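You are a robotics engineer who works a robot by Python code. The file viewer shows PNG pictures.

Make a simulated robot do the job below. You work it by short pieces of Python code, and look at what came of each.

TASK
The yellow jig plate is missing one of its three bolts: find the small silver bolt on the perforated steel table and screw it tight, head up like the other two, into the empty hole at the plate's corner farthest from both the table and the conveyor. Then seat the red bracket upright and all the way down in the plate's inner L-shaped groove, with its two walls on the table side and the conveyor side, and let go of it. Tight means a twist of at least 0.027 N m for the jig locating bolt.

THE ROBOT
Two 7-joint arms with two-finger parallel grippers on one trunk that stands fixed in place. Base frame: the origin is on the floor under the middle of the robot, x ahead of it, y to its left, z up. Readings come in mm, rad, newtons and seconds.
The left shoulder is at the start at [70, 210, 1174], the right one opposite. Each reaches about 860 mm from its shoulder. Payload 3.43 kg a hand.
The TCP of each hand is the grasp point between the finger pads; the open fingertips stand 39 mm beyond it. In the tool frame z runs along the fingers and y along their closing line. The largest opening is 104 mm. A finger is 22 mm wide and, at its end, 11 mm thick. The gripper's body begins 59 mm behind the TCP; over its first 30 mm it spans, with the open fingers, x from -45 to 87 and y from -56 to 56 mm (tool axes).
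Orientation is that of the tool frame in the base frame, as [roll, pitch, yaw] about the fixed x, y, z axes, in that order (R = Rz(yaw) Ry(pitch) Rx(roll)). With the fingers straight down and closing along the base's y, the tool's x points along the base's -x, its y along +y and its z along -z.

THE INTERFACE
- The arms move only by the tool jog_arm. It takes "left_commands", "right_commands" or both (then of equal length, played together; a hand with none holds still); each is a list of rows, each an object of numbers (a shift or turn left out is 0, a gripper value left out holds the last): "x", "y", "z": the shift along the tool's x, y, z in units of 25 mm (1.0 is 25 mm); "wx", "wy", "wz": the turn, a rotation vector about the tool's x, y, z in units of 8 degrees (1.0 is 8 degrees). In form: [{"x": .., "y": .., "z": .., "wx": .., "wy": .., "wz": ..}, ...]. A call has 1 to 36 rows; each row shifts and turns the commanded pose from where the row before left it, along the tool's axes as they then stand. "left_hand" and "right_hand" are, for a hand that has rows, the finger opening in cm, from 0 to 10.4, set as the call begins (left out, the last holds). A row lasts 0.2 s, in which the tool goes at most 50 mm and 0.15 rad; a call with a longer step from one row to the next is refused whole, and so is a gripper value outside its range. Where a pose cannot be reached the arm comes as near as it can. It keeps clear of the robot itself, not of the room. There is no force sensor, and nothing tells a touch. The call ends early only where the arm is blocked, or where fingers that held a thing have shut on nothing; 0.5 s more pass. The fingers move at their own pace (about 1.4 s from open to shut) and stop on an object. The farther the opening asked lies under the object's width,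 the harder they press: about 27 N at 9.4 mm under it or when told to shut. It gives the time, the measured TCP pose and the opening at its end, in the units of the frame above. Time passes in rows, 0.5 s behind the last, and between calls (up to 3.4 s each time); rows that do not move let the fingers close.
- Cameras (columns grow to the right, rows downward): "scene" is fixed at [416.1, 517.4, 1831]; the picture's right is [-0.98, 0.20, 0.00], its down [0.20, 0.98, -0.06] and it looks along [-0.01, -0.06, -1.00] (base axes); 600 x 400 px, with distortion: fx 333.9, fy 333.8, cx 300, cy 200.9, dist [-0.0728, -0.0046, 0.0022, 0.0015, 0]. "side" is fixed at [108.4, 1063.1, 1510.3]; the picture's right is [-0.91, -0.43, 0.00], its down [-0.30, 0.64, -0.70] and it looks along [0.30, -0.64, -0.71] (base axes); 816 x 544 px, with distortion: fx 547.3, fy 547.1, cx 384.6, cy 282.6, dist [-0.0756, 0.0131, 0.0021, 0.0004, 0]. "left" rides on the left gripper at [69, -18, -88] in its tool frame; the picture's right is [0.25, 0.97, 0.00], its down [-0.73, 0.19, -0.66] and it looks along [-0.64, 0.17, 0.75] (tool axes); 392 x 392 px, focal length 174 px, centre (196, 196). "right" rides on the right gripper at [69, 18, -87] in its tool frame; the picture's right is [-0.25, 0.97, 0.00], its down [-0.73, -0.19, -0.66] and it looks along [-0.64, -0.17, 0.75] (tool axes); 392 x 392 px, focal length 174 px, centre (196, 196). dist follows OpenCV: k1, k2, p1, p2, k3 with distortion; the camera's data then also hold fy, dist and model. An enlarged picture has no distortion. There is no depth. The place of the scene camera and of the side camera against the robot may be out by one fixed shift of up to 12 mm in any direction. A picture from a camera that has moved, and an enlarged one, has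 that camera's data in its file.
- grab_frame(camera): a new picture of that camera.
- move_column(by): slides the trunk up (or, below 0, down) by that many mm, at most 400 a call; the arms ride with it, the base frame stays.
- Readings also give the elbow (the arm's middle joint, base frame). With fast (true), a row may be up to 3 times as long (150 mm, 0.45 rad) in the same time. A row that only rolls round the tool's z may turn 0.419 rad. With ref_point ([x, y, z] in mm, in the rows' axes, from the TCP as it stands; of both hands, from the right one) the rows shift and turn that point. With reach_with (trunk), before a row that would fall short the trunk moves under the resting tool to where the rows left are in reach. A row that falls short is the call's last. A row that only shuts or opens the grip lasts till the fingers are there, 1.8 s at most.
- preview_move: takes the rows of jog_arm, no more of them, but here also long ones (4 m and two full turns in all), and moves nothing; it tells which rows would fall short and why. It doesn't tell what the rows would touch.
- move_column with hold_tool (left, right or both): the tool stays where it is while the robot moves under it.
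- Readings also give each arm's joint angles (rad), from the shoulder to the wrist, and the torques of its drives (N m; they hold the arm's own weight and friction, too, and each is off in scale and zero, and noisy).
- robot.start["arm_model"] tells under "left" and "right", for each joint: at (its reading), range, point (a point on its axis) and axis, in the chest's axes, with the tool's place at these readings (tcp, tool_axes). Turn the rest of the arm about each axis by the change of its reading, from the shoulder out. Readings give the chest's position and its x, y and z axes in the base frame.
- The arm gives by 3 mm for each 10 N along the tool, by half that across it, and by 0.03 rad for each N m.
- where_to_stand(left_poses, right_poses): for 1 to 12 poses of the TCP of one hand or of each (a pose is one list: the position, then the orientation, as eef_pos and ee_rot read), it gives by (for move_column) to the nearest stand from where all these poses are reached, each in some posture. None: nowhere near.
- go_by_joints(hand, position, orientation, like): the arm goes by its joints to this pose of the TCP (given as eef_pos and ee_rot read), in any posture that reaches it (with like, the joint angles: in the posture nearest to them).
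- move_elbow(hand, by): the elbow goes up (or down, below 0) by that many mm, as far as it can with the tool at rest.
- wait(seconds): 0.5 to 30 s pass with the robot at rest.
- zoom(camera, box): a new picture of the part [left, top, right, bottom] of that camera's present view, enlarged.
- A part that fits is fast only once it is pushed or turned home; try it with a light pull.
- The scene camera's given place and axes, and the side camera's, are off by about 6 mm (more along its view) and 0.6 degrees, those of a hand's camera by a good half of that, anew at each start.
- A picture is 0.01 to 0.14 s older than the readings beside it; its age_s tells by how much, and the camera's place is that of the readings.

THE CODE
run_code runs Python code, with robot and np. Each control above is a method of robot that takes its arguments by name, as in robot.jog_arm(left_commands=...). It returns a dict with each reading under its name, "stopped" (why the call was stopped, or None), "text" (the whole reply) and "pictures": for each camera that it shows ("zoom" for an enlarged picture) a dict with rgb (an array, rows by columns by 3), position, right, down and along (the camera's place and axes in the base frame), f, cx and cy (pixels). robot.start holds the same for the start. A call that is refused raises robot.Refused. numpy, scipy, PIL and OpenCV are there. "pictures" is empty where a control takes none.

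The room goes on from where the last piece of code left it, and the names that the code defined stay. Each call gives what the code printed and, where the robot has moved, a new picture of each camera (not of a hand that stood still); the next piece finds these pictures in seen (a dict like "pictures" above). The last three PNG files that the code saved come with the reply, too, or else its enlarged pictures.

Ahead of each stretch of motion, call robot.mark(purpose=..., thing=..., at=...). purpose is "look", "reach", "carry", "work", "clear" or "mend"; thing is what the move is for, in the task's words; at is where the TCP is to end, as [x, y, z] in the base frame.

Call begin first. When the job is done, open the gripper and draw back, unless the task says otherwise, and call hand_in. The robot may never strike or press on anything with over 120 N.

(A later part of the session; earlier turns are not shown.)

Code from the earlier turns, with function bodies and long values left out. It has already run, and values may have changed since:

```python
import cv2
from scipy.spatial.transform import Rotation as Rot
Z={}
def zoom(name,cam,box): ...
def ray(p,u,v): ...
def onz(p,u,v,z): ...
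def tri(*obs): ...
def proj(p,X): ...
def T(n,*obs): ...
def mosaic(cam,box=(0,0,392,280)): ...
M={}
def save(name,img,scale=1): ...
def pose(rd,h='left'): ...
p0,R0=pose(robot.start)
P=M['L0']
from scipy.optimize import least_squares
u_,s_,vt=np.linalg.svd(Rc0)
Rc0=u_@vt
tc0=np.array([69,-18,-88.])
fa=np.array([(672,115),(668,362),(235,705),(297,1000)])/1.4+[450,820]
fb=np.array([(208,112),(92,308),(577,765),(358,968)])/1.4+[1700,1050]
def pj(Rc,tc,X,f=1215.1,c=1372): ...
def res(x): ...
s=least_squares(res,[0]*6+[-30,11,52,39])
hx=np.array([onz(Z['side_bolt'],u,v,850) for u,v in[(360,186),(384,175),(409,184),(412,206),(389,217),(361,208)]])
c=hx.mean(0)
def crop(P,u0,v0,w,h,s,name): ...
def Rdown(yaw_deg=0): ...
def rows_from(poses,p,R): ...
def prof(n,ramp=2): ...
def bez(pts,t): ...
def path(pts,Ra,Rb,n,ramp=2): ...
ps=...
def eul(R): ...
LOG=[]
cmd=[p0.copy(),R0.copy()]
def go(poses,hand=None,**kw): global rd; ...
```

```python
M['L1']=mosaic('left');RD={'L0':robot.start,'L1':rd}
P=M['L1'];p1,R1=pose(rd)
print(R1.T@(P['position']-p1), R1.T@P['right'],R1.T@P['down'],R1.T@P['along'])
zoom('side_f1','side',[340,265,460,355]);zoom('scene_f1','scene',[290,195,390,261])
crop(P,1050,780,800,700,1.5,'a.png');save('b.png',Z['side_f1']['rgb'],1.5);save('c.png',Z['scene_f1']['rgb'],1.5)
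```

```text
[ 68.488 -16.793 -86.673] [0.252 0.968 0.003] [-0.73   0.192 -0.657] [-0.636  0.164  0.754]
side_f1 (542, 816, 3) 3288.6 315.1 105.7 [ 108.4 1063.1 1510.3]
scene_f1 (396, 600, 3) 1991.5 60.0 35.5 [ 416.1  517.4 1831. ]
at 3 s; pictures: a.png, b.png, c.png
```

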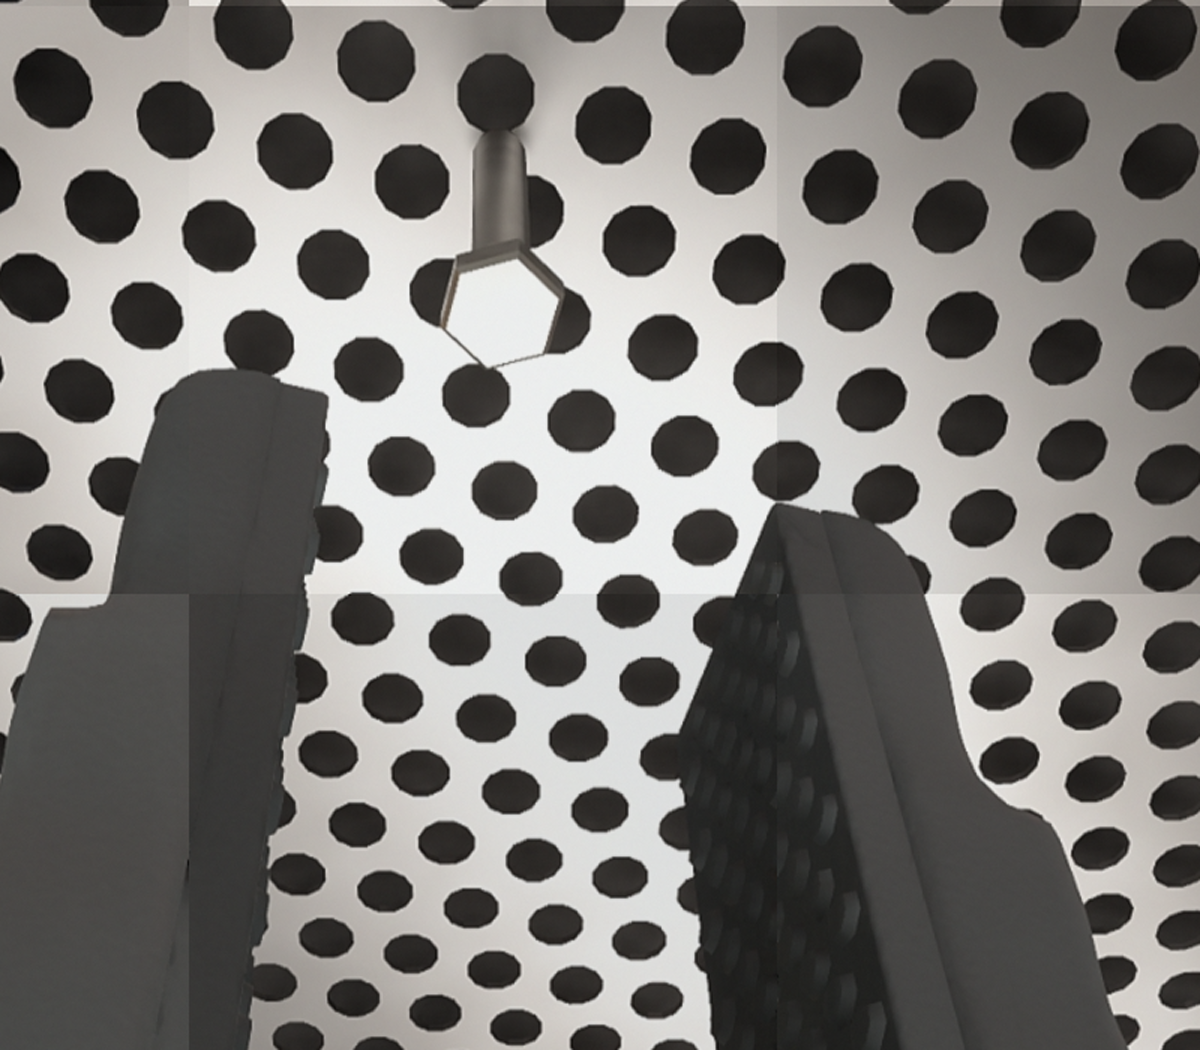

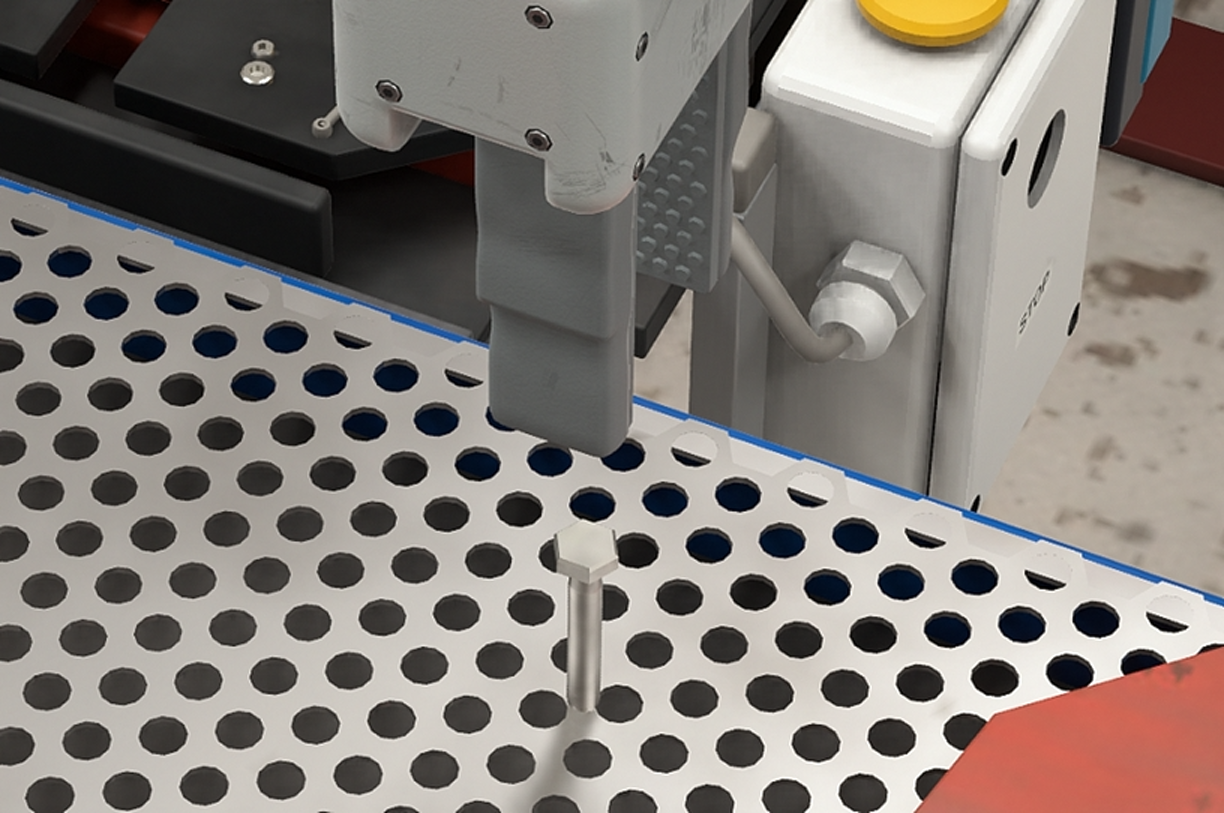

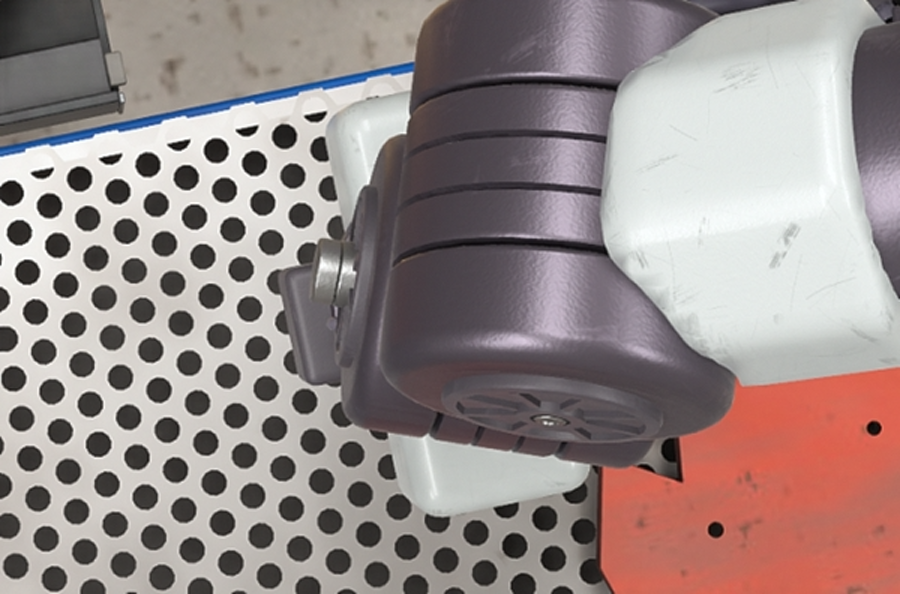

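```python
from scipy import ndimage as ndi
def blobs(P,amin=60):
    im=P['rgb'].astype(np.float32);g=cv2.GaussianBlur(im.mean(2),(0,0),1.0)
    k=cv2.getStructuringElement(cv2.MORPH_RECT,(75,75))
    bg=cv2.morphologyEx(g,cv2.MORPH_CLOSE,k)
    m=((g<0.62*bg)).astype(np.uint8)
    cs,_=cv2.findContours(m,cv2.RETR_LIST,cv2.CHAIN_APPROX_NONE);out=[]
    for c in cs:
        A=cv2.contourArea(c)
        if A<amin or A>9000 or len(c)<12:continue
        (x,y),(a,b),an=cv2.fitEllipse(c)
        if abs(A/(np.pi*a*b/4)-1)>0.02:continue
        q=c[:,0,:]-[x,y];t=np.radians(an);e=np.hypot((q@[np.cos(t),np.sin(t)])/(a/2),(q@[-np.sin(t),np.cos(t)])/(b/2))
        if np.abs(e-1).max()*min(a,b)/2>1.6:continue
        if not m[int(y),int(x)]:continue
        out.append((x+.5,y+.5))
    return np.array(out)
def lattice(P,seed,rmax=14):
    # seed: list of ((i,j),(u,v)); lattice xy=(j*.866, i+j/2)
    B=blobs(P)
    ij=np.array([s[0] for s in seed],float);uv=np.array([s[1] for s in seed],float)
    A=np.linalg.lstsq(np.c_[ij,np.ones(len(ij))],uv,rcond=None)[0];H=np.vstack([A.T,[0,0,1]]);c0=ij.mean(0)
    for rad in [2.2,3,4,6,9,rmax,rmax]:
        q=cv2.perspectiveTransform(B[None],np.linalg.inv(H))[0];n=np.round(q);d=n-c0
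        ok=(np.abs(q-n).max(1)<(0.25 if rad<5 else .08))&(np.hypot(d[:,1]*.866,d[:,0]+d[:,1]/2)<min(rad,rmax))
        H,_=cv2.findHomography(n[ok],B[ok],0)
    e=cv2.perspectiveTransform(n[ok][None],H)[0]-B[ok]
    print(ok.sum(),'holes rms',np.sqrt((e**2).mean()))
    return n[ok],B[ok]
LT={}
LT['L1']=lattice(M['L1'],[((0,0),(1381,842)),((1,0),(1459,863)),((-1,1),(1325,901))],22)
LT['L0']=lattice(M['L0'],[((0,0),(1708,738)),((1,0),(1754,751)),((0,1),(1707,792))][:2]+[((-1,1),(1668,777))],22)
LT['side_bolt']=lattice(Z['side_bolt'],[((0,0),(414,332)),((1,0),(386,380)),((0,1),(349,337))])
crop(M['L0'],1610,660,200,200,4,'a.png')
```

```text
419 holes rms 0.16802703087774107
602 holes rms 0.10569861730446535
100 holes rms 0.07071260575700992
at 3 s; pictures: a.png
```

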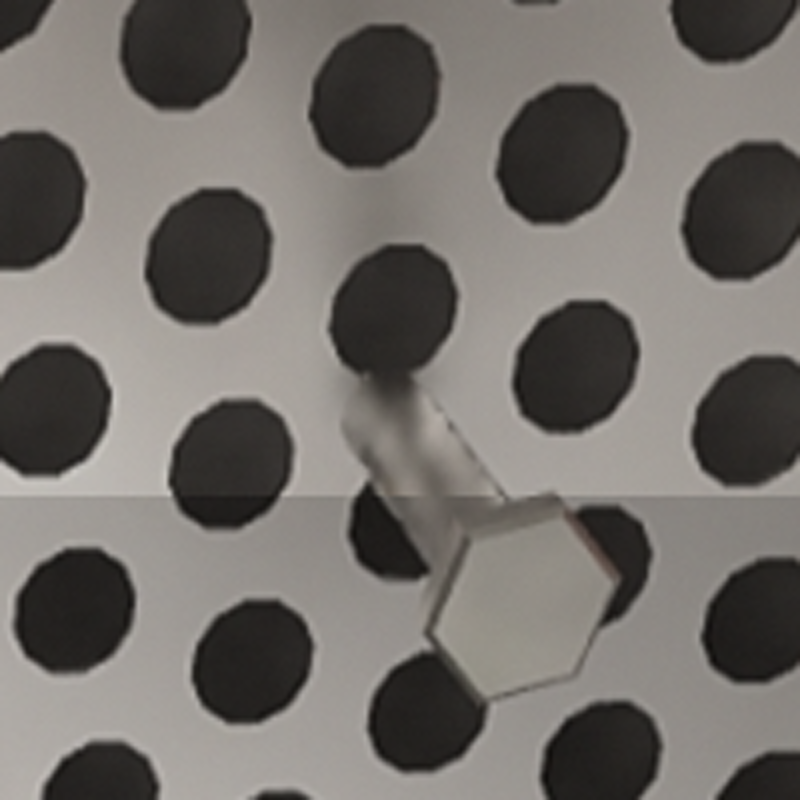

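```python
def camR(P):
    A=np.array([P['right'],P['down'],P['along']]).T;u,s,vt=np.linalg.svd(A);return u@vt
def pjP(P,Rc,tc,X):
    d=(np.atleast_2d(X)-tc)@Rc;return np.array([P['cx'],P['cy']])+P['f']*d[:,:2]/d[:,2:]
def latX(ij,L):
    ox,oy,oz,th,s,sx=L;x=ij[:,1]*sx;y=(ij[:,0]+ij[:,1]/2)*s
    return np.c_[ox+x*np.cos(th)-y*np.sin(th),oy+x*np.sin(th)+y*np.cos(th),np.full(len(x),oz)]
ex=lambda w:Rot.from_rotvec(w).as_matrix()
def withpose(P,Rc,tc):
    Q=dict(P);Q['right'],Q['down'],Q['along']=Rc.T;Q['position']=tc;return Q
FIX={'side':robot.start['pictures']['side'],'scene':robot.start['pictures']['scene']}
f1=np.array([(329,394),(777,503),(679,745)])/1.5+[1050,780]
PTS={}  # name -> list of (pic,u,v)
def BA(verbose=True):
    global SOL
    hs=list(RD);pn=list(PTS)
    def unpack(x):
        S={'L':x[:6],'Rc':ex(x[6:9])@Rc0,'tc':tc0+x[9:12],'fg':x[12:17],'cam':{},'tool':{}}
        for k,c in enumerate(['side','scene']):
            y=x[17+6*k:23+6*k];S['cam'][c]=(ex(y[:3])@camR(FIX[c]),FIX[c]['position']+y[3:])
        for k,h in enumerate(hs):
            y=x[29+6*k:35+6*k];p,R=pose(RD[h]);R=ex(y[:3])@R;p=p+y[3:];S['tool'][h]=(p,R);S['cam'][h]=(R@S['Rc'],p+R@S['tc'])
        S['X']=dict(zip(pn,x[29+6*len(hs):].reshape(-1,3)))
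        return S
    def get(S,n):
        return (M[n],)+S['cam'][n] if n in M else (Z[n],)+S['cam'][n.split('_')[0]]
    def f(x,parts=False):
        S=unpack(x);r={}
        for n,(ij,uv) in LT.items(): r['lat'+n]=((pjP(*get(S,n),latX(ij,S['L']))-uv)/0.6).ravel()
        zt,w,yy,z1,z2=S['fg']
        for sy,ff in((-1,fa),(1,fb)):
            X=np.array([(w,yy*sy,z1),(-w,yy*sy,z1),(w,yy*sy,zt),(-w,yy*sy,zt)]);r['f%d'%sy]=((pj(S['Rc'],S['tc'],X)-ff)/2.5).ravel()
        y2=yy-37
        r['f30']=((pj(S['Rc'],S['tc'],np.array([(w,-y2,z2),(w,y2,z2),(-w,y2,z2)]))-f1)/2.5).ravel()
        r['pri']=np.r_[x[6:9]/0.005,x[9:12]/3,(w-10.7)/.5,(yy-52.5)/.5,(z1-38.7)/.5]
        r['fix']=(x[17:29].reshape(2,2,3)/np.array([0.01,10])[None,:,None]).ravel()
        r['rd']=(x[29:29+6*len(hs)].reshape(-1,2,3)/np.array([0.0015,0.35])[None,:,None]).ravel()
        for k in pn: r['p_'+k]=np.concatenate([(pjP(*get(S,n),S['X'][k])[0]-[u,v])/1.2 for n,u,v in PTS[k]])
        return r if parts else np.concatenate(list(r.values()))
    x0=np.r_[[319,550,808,0,12.5,10.8],np.zeros(6),[-30,10.5,52.5,38.7,38.7],np.zeros(12+6*len(hs))]
    for k in pn: x0=np.r_[x0,tri(*[((M[n] if n in M else Z[n]),u,v) for n,u,v in PTS[k]])[0]]
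    s=least_squares(f,x0,x_scale='jac');SOL=unpack(s.x);SOL['x']=s.x
    if verbose:
        print('lat',s.x[:6],'he',np.degrees(s.x[6:9]),s.x[9:12],'fg',s.x[12:17]);print('fix',s.x[17:29])
        for k,v in f(s.x,True).items(): print(k,round(float(np.sqrt((v**2).mean())),2),np.round(v,1) if k=='rd' else (SOL['X'][k[2:]] if k[:2]=='p_' else ''))
def C(n):
    return withpose(M[n],*SOL['cam'][n]) if n in M else withpose(Z[n],*SOL['cam'][n.split('_')[0]])
PTS['bolt']=[('L0',1680+487/8,740+575/8),('L1',1050+502.5/1.5,780+310.5/1.5),('side_bolt',335+251/5,165+154/5)]
BA()
```

```text
lat [322.655 547.037 797.289   0.     13.734  11.895] he [ 0.315 -0.187  0.061] [-1.392 -1.538 -1.063] fg [-30.686  10.521  52.988  38.715  25.144]
fix [ 0.005 -0.003  0.001 -2.065 -4.492 -6.241  0.    -0.    -0.    -0.
 -0.     0.   ]
latL1 0.28 
latL0 0.18 
latside_bolt 0.12 
f-1 0.94 
f1 0.52 
f30 0.91 
pri 0.61 
fix 0.3 
rd 0.58 [ 1.   0.4 -0.1  0.8  0.   0.1 -1.2  0.4 -0.3 -0.8 -0.  -0.1]
p_bolt 0.51 [328.669 548.996 841.156]
at 3 s; pictures: none, as the robot has not moved
```

```python
def intool(P,u,v,h,axis,val):
    p,R=SOL['tool'][h] if isinstance(h,str) else h;o,d=ray(P,u,v);o=R.T@(o-p);d=R.T@d
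    return o+d*(val-o[axis])/d[axis]
print(intool(C('side_f0'),541,266,'L0',1,-53),intool(C('side_f0'),472,249,'L0',1,-53))
print(intool(C('side_f1'),711/1.5,292/1.5,'L1',1,-16))
X,e=tri((C('side_f1'),711/1.5,292/1.5),(C('L1'),*f1[0]));p,R=SOL['tool']['L1'];print(R.T@(X-p),e)
X,e=tri((C('side_f0'),541,266),(C('L0'),*fa[0]));p,R=SOL['tool']['L0'];print(R.T@(X-p),e)
for (a,b) in [((334.5,80.5),(388/1.5,91/1.5)),((423.5,101.5),(538/1.5,140/1.5)),((427.5,11),(538/1.5,16/1.5))]:
    print(intool(C('side_f0'),*a,'L0',1,56),intool(C('side_f1'),*b,'L1',1,56))
save('a.png',M['L1']['rgb'],0.5)
```

```text
[ 12.295 -53.     37.083] [-10.264 -53.     37.259]
[ 11.774 -16.     23.228]
[ 11.755 -16.08   23.329] [0.01429300218977917, 0.014293002189696983]
[ 12.101 -52.434  36.516] [0.409974512897386, 0.4099745128975585]
[-11.15   56.    -78.882] [-11.349  56.    -78.898]
[ 12.901  56.    -78.907] [ 12.635  56.    -78.885]
[  12.789   56.    -103.467] [  12.583   56.    -103.51 ]
at 3 s; pictures: a.png
```

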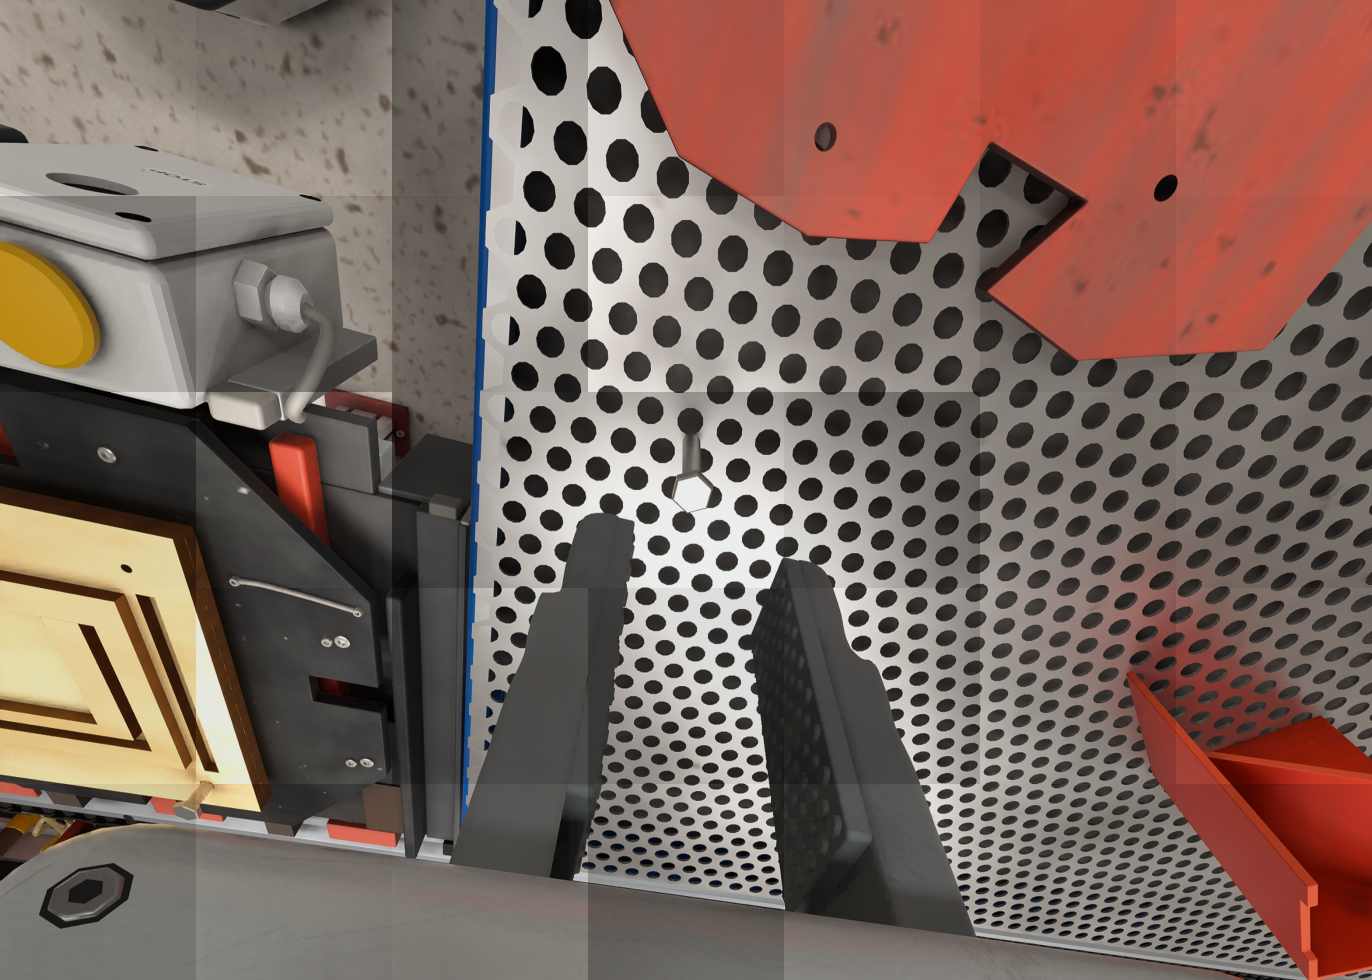

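```python
def autolat(n,rmax=14,P=None):
    P=P or C(n);h,w=P['rgb'].shape[:2];L=SOL['L']
    X=onz(P,w/2,h/2,L[2]);j=round((X[0]-L[0])/L[5]);i=round((X[1]-L[1])/L[4]-j/2)
    B=blobs(P);W=np.array([onz(P,u,v,L[2]) for u,v in B]);jj=(W[:,0]-L[0])/L[5];ii=(W[:,1]-L[1])/L[4]-jj/2
    di=np.angle(np.exp(2j*np.pi*ii).mean())/2/np.pi;dj=np.angle(np.exp(2j*np.pi*jj).mean())/2/np.pi
    print(n,'phase',di,dj)
    ij=np.array([(i,j),(i+1,j),(i,j+1)],float)
    q=np.c_[ii-di,jj-dj];nn=np.round(q);ok=np.abs(q-nn).max(1)<.2
    H,inl=cv2.findHomography(nn[ok],B[ok],cv2.RANSAC,1.0);inl=inl[:,0]>0
    print(inl.sum(),len(B));LT[n]=(nn[ok][inl],B[ok][inl])
autolat('side_br');autolat('side_f1')
zoom('side_t2','side',[200,280,330,370]);autolat('side_t2')
zoom('side_t3','side',[460,440,590,530]);autolat('side_t3')
Q=dict(Z['scene_bolt']);d=SOL['X']['bolt']-onz(Q,290+298/12,186+308/12,SOL['X']['bolt'][2]);print(d)
for n in('scene_bolt',):
    Q=dict(Z[n]);Q['position']=Q['position']+d;autolat(n,P=Q)
PTS['bolt'].append(('scene_bolt',290+298/12,186+308/12))
BA(False);autolat('scene_br');BA()
crop(Z['side_f0'],455,170,110,110,8,'a.png');crop(Z['side_f1'],400,110,110,110,8,'b.png')
```

```text
side_br phase 0.006520359664945784 0.0025400526565218643
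251 253
side_f1 phase -0.0016552157272970685 -0.004122333201986539
99 99
side_t2 (542, 816, 3) 3262.3 1126.8 16.2 [ 108.4 1063.1 1510.3]
side_t2 phase -0.005614066405250953 0.004117150305539703
200 200
side_t3 (542, 816, 3) 3134.0 -411.1 -906.5 [ 108.4 1063.1 1510.3]
side_t3 phase 0.0012328062483554446 -0.025421755053644638
111 111
[ 3.226 -8.678  0.   ]
scene_bolt phase 0.007671627777004293 0.08414330186544373
190 192
scene_br phase 0.013903131981876466 -0.004404688833429833
400 400
lat [322.667 547.113 797.161   0.     13.748  11.905] he [ 0.308 -0.183  0.056] [-1.372 -1.565 -1.16 ] fg [-30.76   10.525  53.007  38.68   25.102]
fix [  0.004  -0.004   0.001  -2.108  -3.332  -6.99   -0.009   0.001   0.
   3.226   0.713 -14.682]
latL1 0.29 
latL0 0.18 
latside_bolt 0.52 
latside_br 0.23 
latside_f1 0.19 
latside_t2 0.37 
latside_t3 0.24 
latscene_bolt 0.11 
latscene_br 0.16 
f-1 0.94 
f1 0.53 
f30 0.91 
pri 0.61 
fix 0.58 
rd 0.6 [ 1.   0.4 -0.1  0.8 -0.2  0.3 -1.2  0.4 -0.3 -0.8  0.2 -0.2]
p_bolt 0.46 [328.745 549.102 840.928]
at 3 s; pictures: a.png, b.png
```

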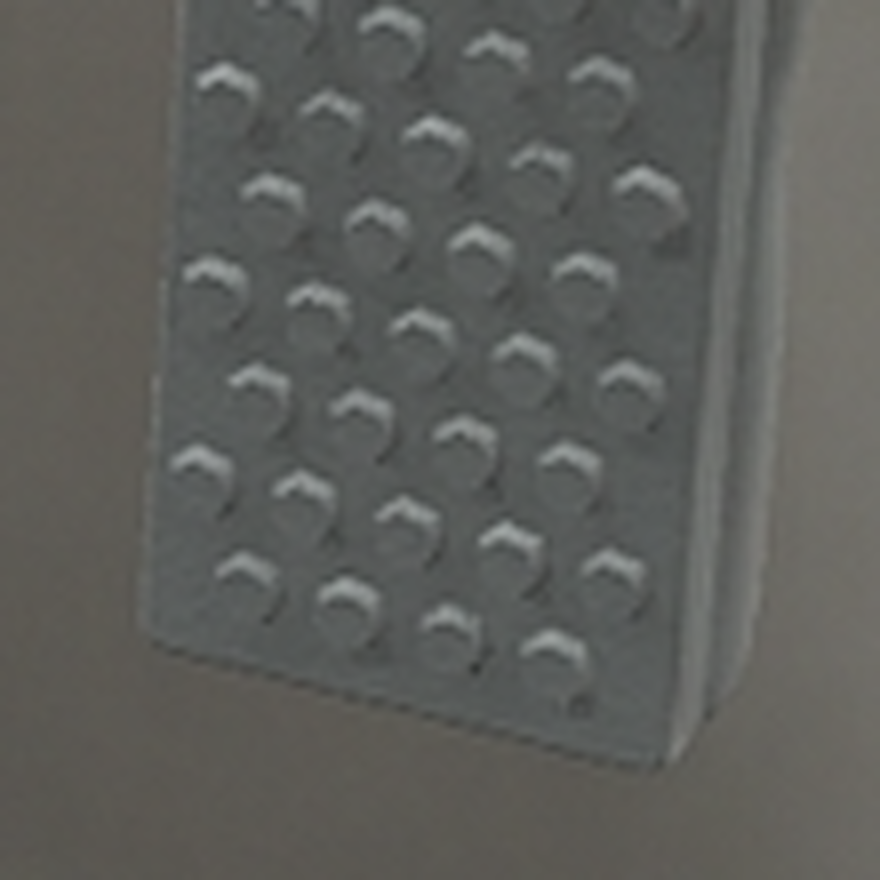

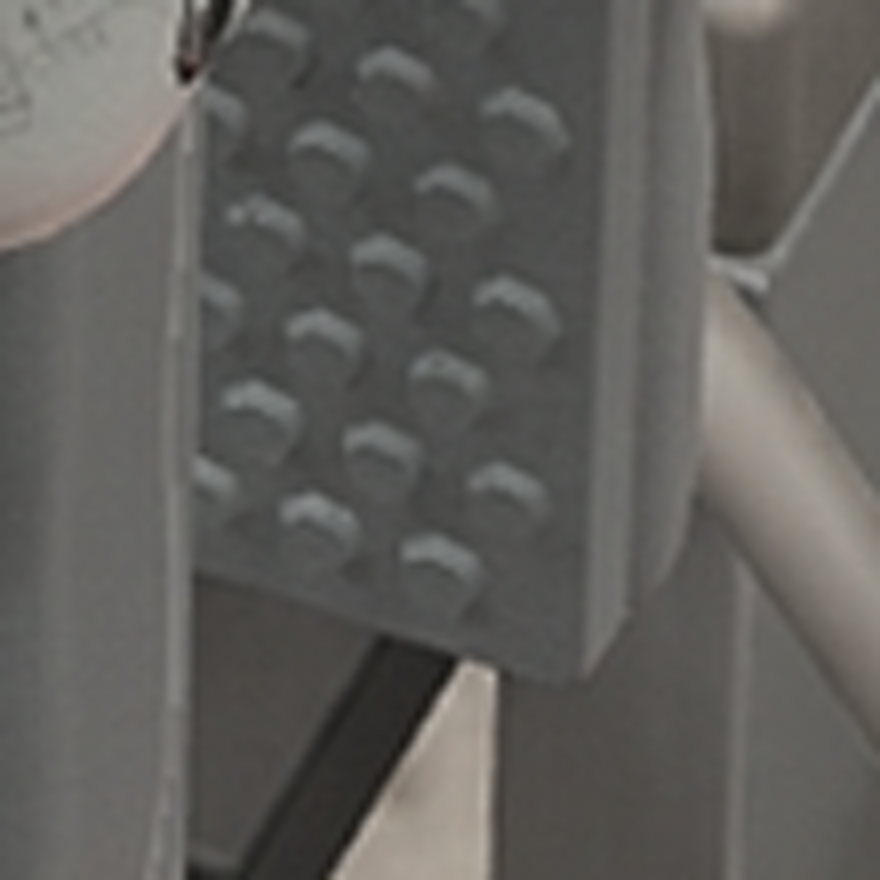

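```python
EXTRA=[]
def BA(verbose=True):
    global SOL
    hs=list(RD);pn=list(PTS)
    def unpack(x):
        S={'L':x[:6],'Rc':ex(x[6:9])@Rc0,'tc':tc0+x[9:12],'fg':x[12:17],'cam':{},'tool':{}}
        for k,c in enumerate(['side','scene']):
            y=x[17+6*k:23+6*k];S['cam'][c]=(ex(y[:3])@FR[c],FIX[c]['position']+y[3:])
        for k,h in enumerate(hs):
            y=x[29+6*k:35+6*k];p,R=PO[h];R=ex(y[:3])@R;p=p+y[3:];S['tool'][h]=(p,R);S['cam'][h]=(R@S['Rc'],p+R@S['tc'])
        S['X']=dict(zip(pn,x[29+6*len(hs):].reshape(-1,3)))
        return S
    FR={c:camR(FIX[c]) for c in FIX};PO={h:pose(RD[h]) for h in hs}
    def get(S,n):
        return (M[n],)+S['cam'][n] if n in M else (Z[n],)+S['cam'][n.split('_')[0]]
    def f(x,parts=False):
        S=unpack(x);r={}
        for n,(ij,uv) in LT.items(): r['lat'+n]=((pjP(*get(S,n),latX(ij,S['L']))-uv)/1.5).ravel()
        zt,w,yy,z1,z2=S['fg']
        for sy,ff in((-1,fa),(1,fb)):
            X=np.array([(w,yy*sy,z1),(-w,yy*sy,z1),(w,yy*sy,zt),(-w,yy*sy,zt)]);r['f%d'%sy]=((pj(S['Rc'],S['tc'],X)-ff)/2.5).ravel()
        y2=yy-37
        r['f30']=((pj(S['Rc'],S['tc'],np.array([(w,-y2,z2),(w,y2,z2),(-w,y2,z2)]))-f1)/2.5).ravel()
        p,R=S['tool']['L0'];r['sf0']=((pjP(*get(S,'side_f0'),p+np.array([(w,-yy,z1),(-w,-yy,z1)])@R.T)-[(538.1,265.6),(473.5,249)])/.8).ravel()
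        p,R=S['tool']['L1'];r['sf1']=((pjP(*get(S,'side_f1'),p+np.array([(w,-y2,z2)])@R.T)-[(472.3,195)])/.8).ravel()
        r['pri']=np.r_[x[6:9]/0.005,x[9:12]/3,(w-10.7)/.5,(yy-52.5)/.5,(z1-38.7)/.5]
        r['fix']=(x[17:29].reshape(2,2,3)/np.array([0.01,10])[None,:,None]).ravel()
        r['rd']=(x[29:29+6*len(hs)].reshape(-1,2,3)/np.array([0.0015,0.35])[None,:,None]).ravel()
        for k in pn: r['p_'+k]=np.concatenate([(pjP(*get(S,n),S['X'][k])[0]-[u,v])/1.0 for n,u,v in PTS[k]])
        return r if parts else np.concatenate(list(r.values()))
    x0=np.r_[SOL['x'][:29],np.zeros(6*len(hs))]
    for k in pn: x0=np.r_[x0,tri(*[((M[n] if n in M else Z[n]),u,v) for n,u,v in PTS[k]])[0]]
    s=least_squares(f,x0,x_scale='jac');SOL=unpack(s.x);SOL['x']=s.x
    if verbose:
        print('lat',s.x[:6],'he',np.degrees(s.x[6:9]),s.x[9:12],'fg',s.x[12:17]);print('fix',s.x[17:29])
        for k,v in f(s.x,True).items(): print(k,round(float(np.sqrt((v**2).mean())),2),np.round(v,1) if k=='rd' else (SOL['X'][k[2:]] if k[:2]=='p_' else ''))
PTS['pc1']=[('side_plate',535,473),('scene_plate',454,283),('L1',386,1054),('L0',1033,892)]
PTS['pc2']=[('side_plate',707,216),('scene_plate',412,78),('L0',516,763)]
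PTS['pc3']=[('side_plate',65,324),('scene_plate',202,334),('L0',999,1326),('L1',521,1621)]
PTS['hole']=[('scene_plate',384.5,102),('L0',450+176/1.4,820+43/1.4)]
PTS['sh']=[('side_plate',511,415),('scene_plate',420.5,257.5),('L0',450+710/1.4,820+160/1.4),('L1',252,1137)]
BA()
p,R=SOL['tool']['L1'];print(R.T@(SOL['X']['bolt']-p))
hx=np.array([onz(C('L1'),1050+u/1.5,780+v/1.5,SOL['X']['bolt'][2]) for u,v in[(461,268),(517,256),(559,296),(544,351),(490,366),(447,324)]])
c=hx.mean(0);print(c,[ (round(np.degrees(np.arctan2(*(h-c)[1::-1])),1),round(np.linalg.norm(h-c),1)) for h in hx])
```

```text
lat [323.379 547.374 795.198   0.     13.792  11.947] he [ 0.325 -0.204  0.059] [-1.768 -1.414 -0.287] fg [-30.239  10.506  52.733  38.662  25.139]
fix [  0.005  -0.004   0.002  -2.578  -2.128  -6.241  -0.009   0.002   0.
   4.51    0.995 -13.287]
latL1 0.18 
latL0 0.08 
latside_bolt 0.26 
latside_br 0.09 
latside_f1 0.12 
latside_t2 0.16 
latside_t3 0.1 
latscene_bolt 0.05 
latscene_br 0.07 
f-1 1.06 
f1 0.51 
f30 0.97 
sf0 0.37 
sf1 0.56 
pri 0.56 
fix 0.56 
rd 0.83 [ 1.2  0.4 -0.1  0.6 -0.7  0.7 -1.9  0.7 -0.2 -0.6  0.7 -0.6]
p_bolt 0.39 [329.478 549.399 839.168]
p_pc1 7.89 [413.77  368.978 790.616]
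p_pc2 0.24 [412.372 227.627 799.525]
p_pc3 0.49 [583.635 369.144 799.319]
p_hole 0.02 [433.535 239.963 799.796]
p_sh 0.67 [430.474 348.462 800.244]
[-4.236  0.288 80.909]
[329.402 549.452 839.168] [(np.float64(-121.8), np.float64(5.8)), (np.float64(-178.8), np.float64(5.5)), (np.float64(120.0), np.float64(5.6)), (np.float64(59.2), np.float64(5.8)), (np.float64(2.2), np.float64(5.8)), (np.float64(-61.6), np.float64(5.6))]
at 3 s; pictures: none, as the robot has not moved
```

```python
PTS['pc1']=[('side_plate',535,473),('scene_plate',454,283),('L0',1033,892)]
BA()
save('a.png',Z['side_plate']['rgb'][50:450,100:700],2.5);save('b.png',Z['scene_plate']['rgb'][70:340,150:460],4)
crop(M['L1'],0,950,560,720,2,'c.png')
```

```text
lat [323.292 547.401 795.478   0.     13.785  11.936] he [ 0.295 -0.201  0.055] [-1.791 -1.464 -0.232] fg [-30.202  10.499  52.726  38.657  25.062]
fix [  0.004  -0.004   0.001  -2.078  -1.707  -6.809  -0.009   0.001   0.
   4.      0.543 -13.814]
latL1 0.12 
latL0 0.07 
latside_bolt 0.21 
latside_br 0.09 
latside_f1 0.08 
latside_t2 0.15 
latside_t3 0.09 
latscene_bolt 0.04 
latscene_br 0.06 
f-1 1.05 
f1 0.52 
f30 1.0 
sf0 0.38 
sf1 0.42 
pri 0.53 
fix 0.55 
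rd 0.72 [ 0.9  0.5 -0.1  0.7 -0.5  0.9 -1.3  0.6 -0.2 -0.7  0.5 -0.8]
p_bolt 0.55 [329.385 549.393 839.361]
p_pc1 0.47 [412.042 369.909 799.689]
p_pc2 0.22 [412.03  228.193 800.38 ]
p_pc3 0.38 [583.392 369.286 799.351]
p_hole 0.04 [433.283 240.35  800.308]
p_sh 0.13 [430.389 348.617 800.153]
at 3 s; pictures: a.png, b.png, c.png
```

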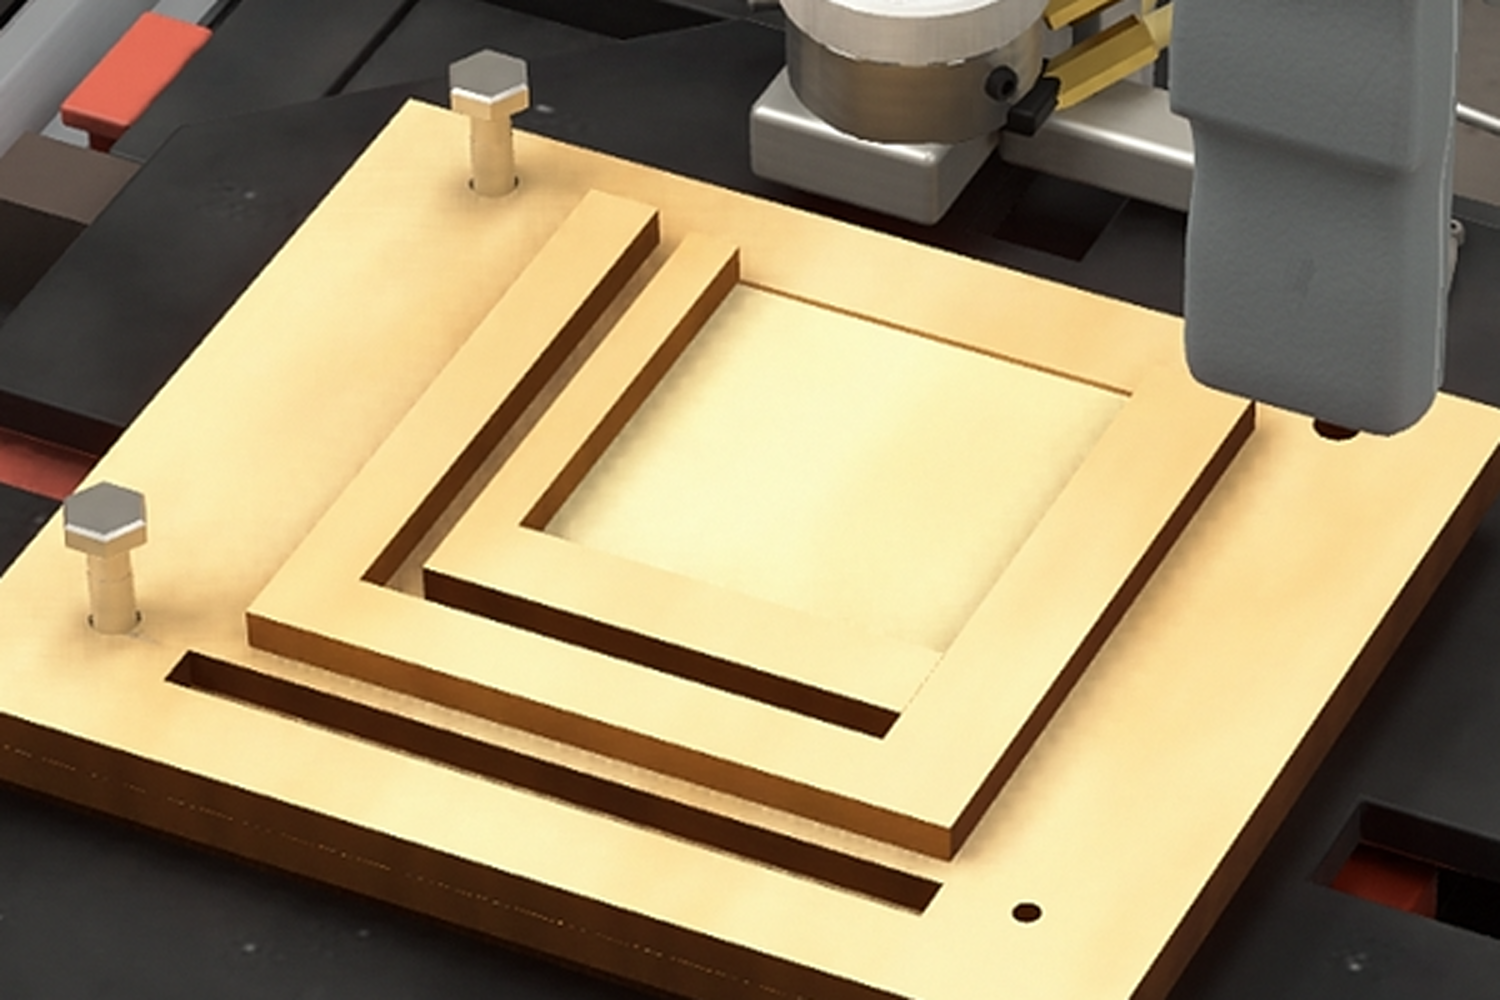

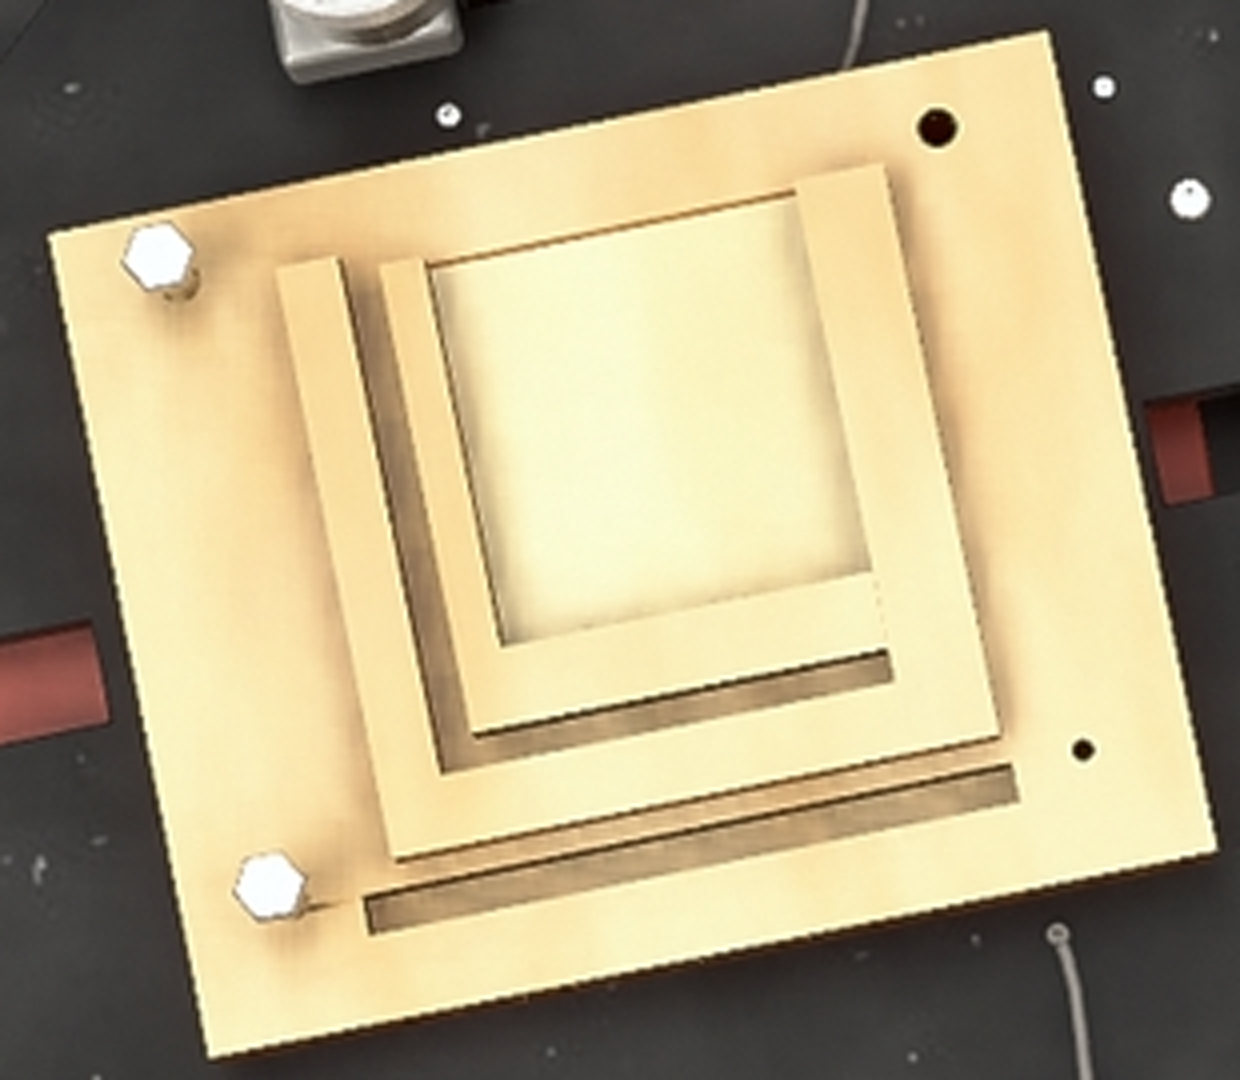

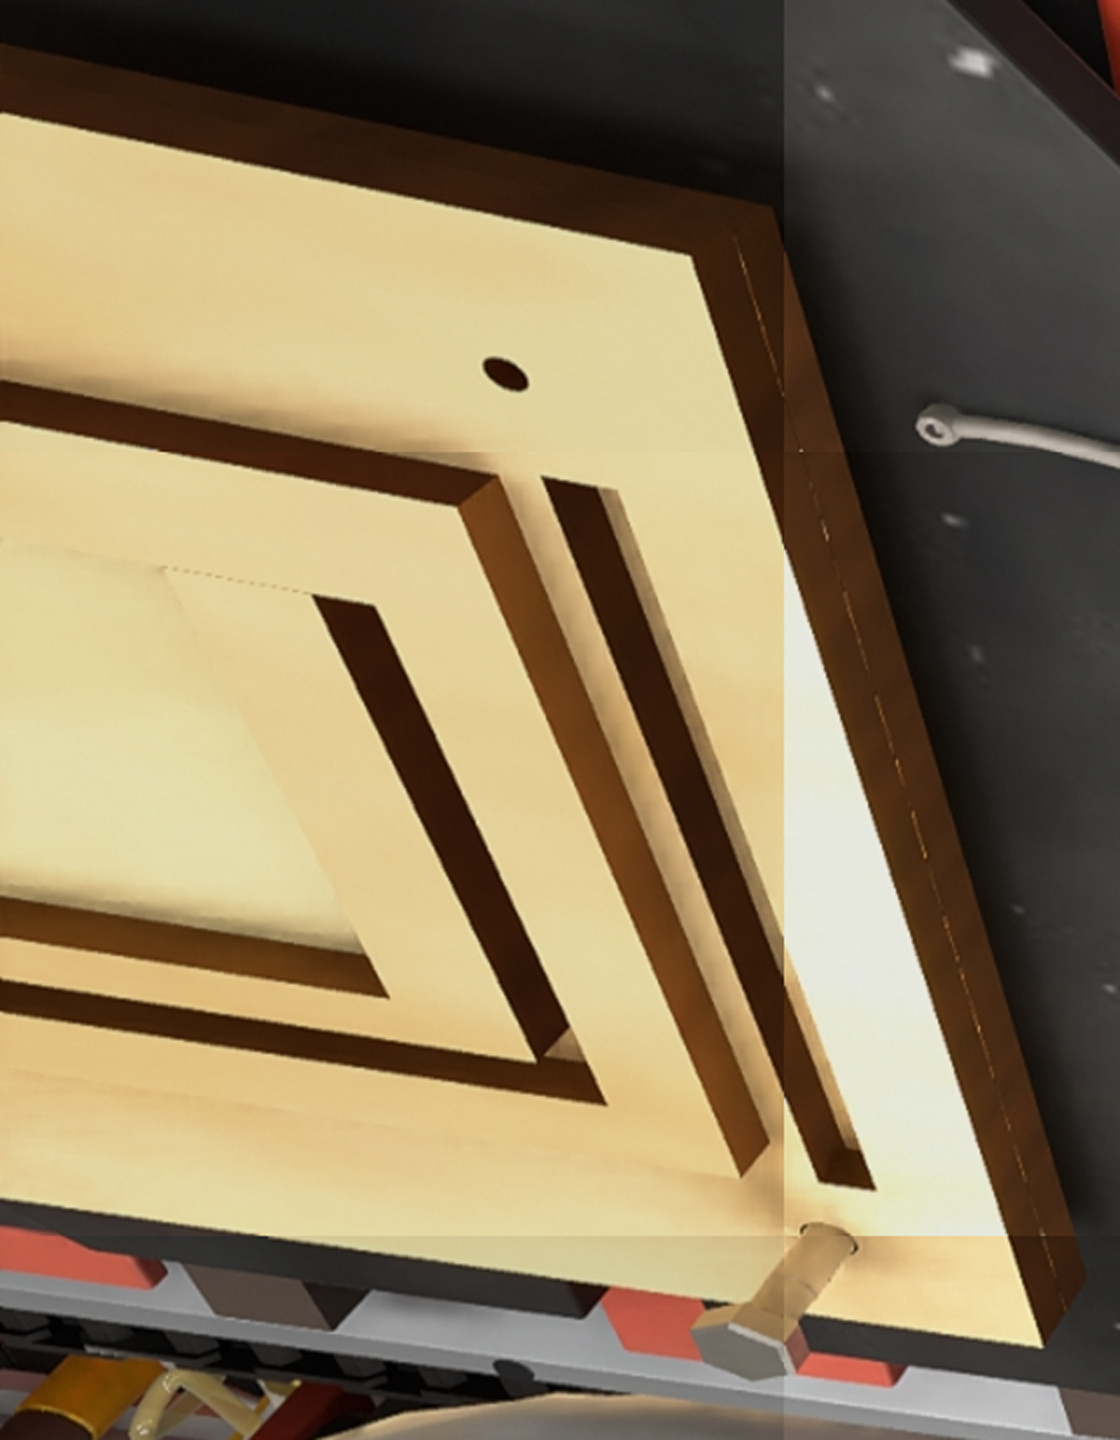

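```python
sp=lambda u,v:('side_plate',100+u/2.5,50+v/2.5)
sc=lambda u,v:('scene_plate',150+u/4,70+v/4)
l1=lambda u,v:('L1',u/2,950+v/2)
PTS['pc1']=[('side_plate',535,473),sc(1217,849),('L0',1033,892),l1(691,255)]
PTS['pc2']=[('side_plate',707,216),sc(1048,30),('L0',516,763)]
PTS['pc3']=[('side_plate',65,324),sc(209,1058),('L0',999,1326),l1(1043,1348)]
PTS['pc4']=[sp(411,98),sc(48,234)]
PTS['sh']=[sp(1027,912),sc(1083,750),('L0',450+710/1.4,820+160/1.4),l1(506,374)]
PTS['hole']=[sc(937.5,127.5),('L0',450+176/1.4,820+43/1.4)]
PTS['g_out']=[sp(360,579),sc(441,774),l1(607,1105)]
PTS['g_in']=[sp(424,567),sc(473,733),l1(537,1063)]
PTS['gB_in']=[sp(903,712),sc(887,649),l1(311,595)]
PTS['gB_out']=[sp(884,738),sc(893,681),l1(375,605)]
PTS['gA_out']=[sp(658,209),sc(338,256)]
PTS['gA_in']=[sp(688,232),sc(379,266)]
PTS['r1']=[sp(951,828),sc(1000,735),l1(458,507)]
PTS['r2']=[sp(246,612),sc(394,858),l1(742,1178)]
PTS['r3']=[sp(519,524),sc(502,646),l1(389,998)]
PTS['b1']=[sp(105,507),sc(269,886),l1(744,1352)]
PTS['b2']=[sp(488,72),sc(158,257)]
BA()
```

```text
lat [323.304 547.386 795.46    0.     13.784  11.937] he [ 0.3   -0.203  0.056] [-1.791 -1.454 -0.24 ] fg [-30.212  10.498  52.724  38.657  25.052]
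fix [  0.004  -0.004   0.002  -2.116  -1.819  -6.763  -0.008   0.001   0.
   4.097   0.347 -13.932]
latL1 0.12 
latL0 0.07 
latside_bolt 0.21 
latside_br 0.09 
latside_f1 0.08 
latside_t2 0.15 
latside_t3 0.09 
latscene_bolt 0.04 
latscene_br 0.07 
f-1 1.05 
f1 0.52 
f30 1.0 
sf0 0.38 
sf1 0.42 
pri 0.54 
fix 0.56 
rd 0.72 [ 0.9  0.5 -0.1  0.7 -0.5  0.9 -1.4  0.6 -0.3 -0.7  0.5 -0.8]
p_bolt 0.54 [329.395 549.383 839.348]
p_pc1 0.66 [411.907 369.774 800.002]
p_pc2 0.35 [412.116 228.034 800.198]
p_pc3 0.39 [583.1   369.758 800.147]
p_hole 0.03 [433.372 240.245 800.176]
p_sh 0.13 [430.461 348.626 800.054]
p_pc4 0.13 [583.231 227.763 800.28 ]
p_g_out 0.14 [535.707 332.003 806.048]
p_g_in 0.09 [529.024 326.555 806.444]
p_gB_in 0.27 [458.643 326.538 806.407]
p_gB_out 0.29 [458.802 331.965 806.031]
p_gA_out 0.13 [535.81  243.03  806.102]
p_gA_in 0.24 [529.517 246.194 806.3  ]
p_r1 0.17 [443.263 344.408 806.212]
p_r2 0.17 [546.157 344.402 806.156]
p_r3 0.21 [521.693 313.004 806.113]
p_b1 0.68 [565.297 346.769 818.598]
p_b2 0.06 [563.16  240.751 819.597]
at 3 s; pictures: none, as the robot has not moved
```

```python
cmd[0],cmd[1]=[a.copy() for a in SOL['tool']['L1']]
robot.mark(purpose='reach',thing='small silver bolt',at=[329.4,549.4,852.4])
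go(path([cmd[0],[329.4,549.4,895],[329.4,549.4,852.4]],cmd[1],Rdown(),5),hand=2.0)
M['L2']=mosaic('left',(112,0,336,224));RD['L2']=rd
zoom('side_f2','side',[340,285,460,375])
P=M['L2'];crop(P,330,950,700,600,2,'a.png');save('b.png',Z['side_f2']['rgb'],1.5)
```

```text
t 4.3 stop None pos [328.9 550.5 853.2] err [-0.5  1.1  0.8] roterr(deg,base) [ 0.034 -0.115 -0.034] open 20.1
  q [-0.4, 1.897, -0.199, 1.819, -0.902, 0.147, 1.906] tau [9.32, 15.88, 5.23, -1.04, 0.1, -0.04, 0.04] chest [3.6, 4.1, 1173.5]
side_f2 (542, 816, 3) 3285.3 315.2 -14.3 [ 108.4 1063.1 1510.3]
at 4 s; pictures: scene, left, side, a.png, b.png
```

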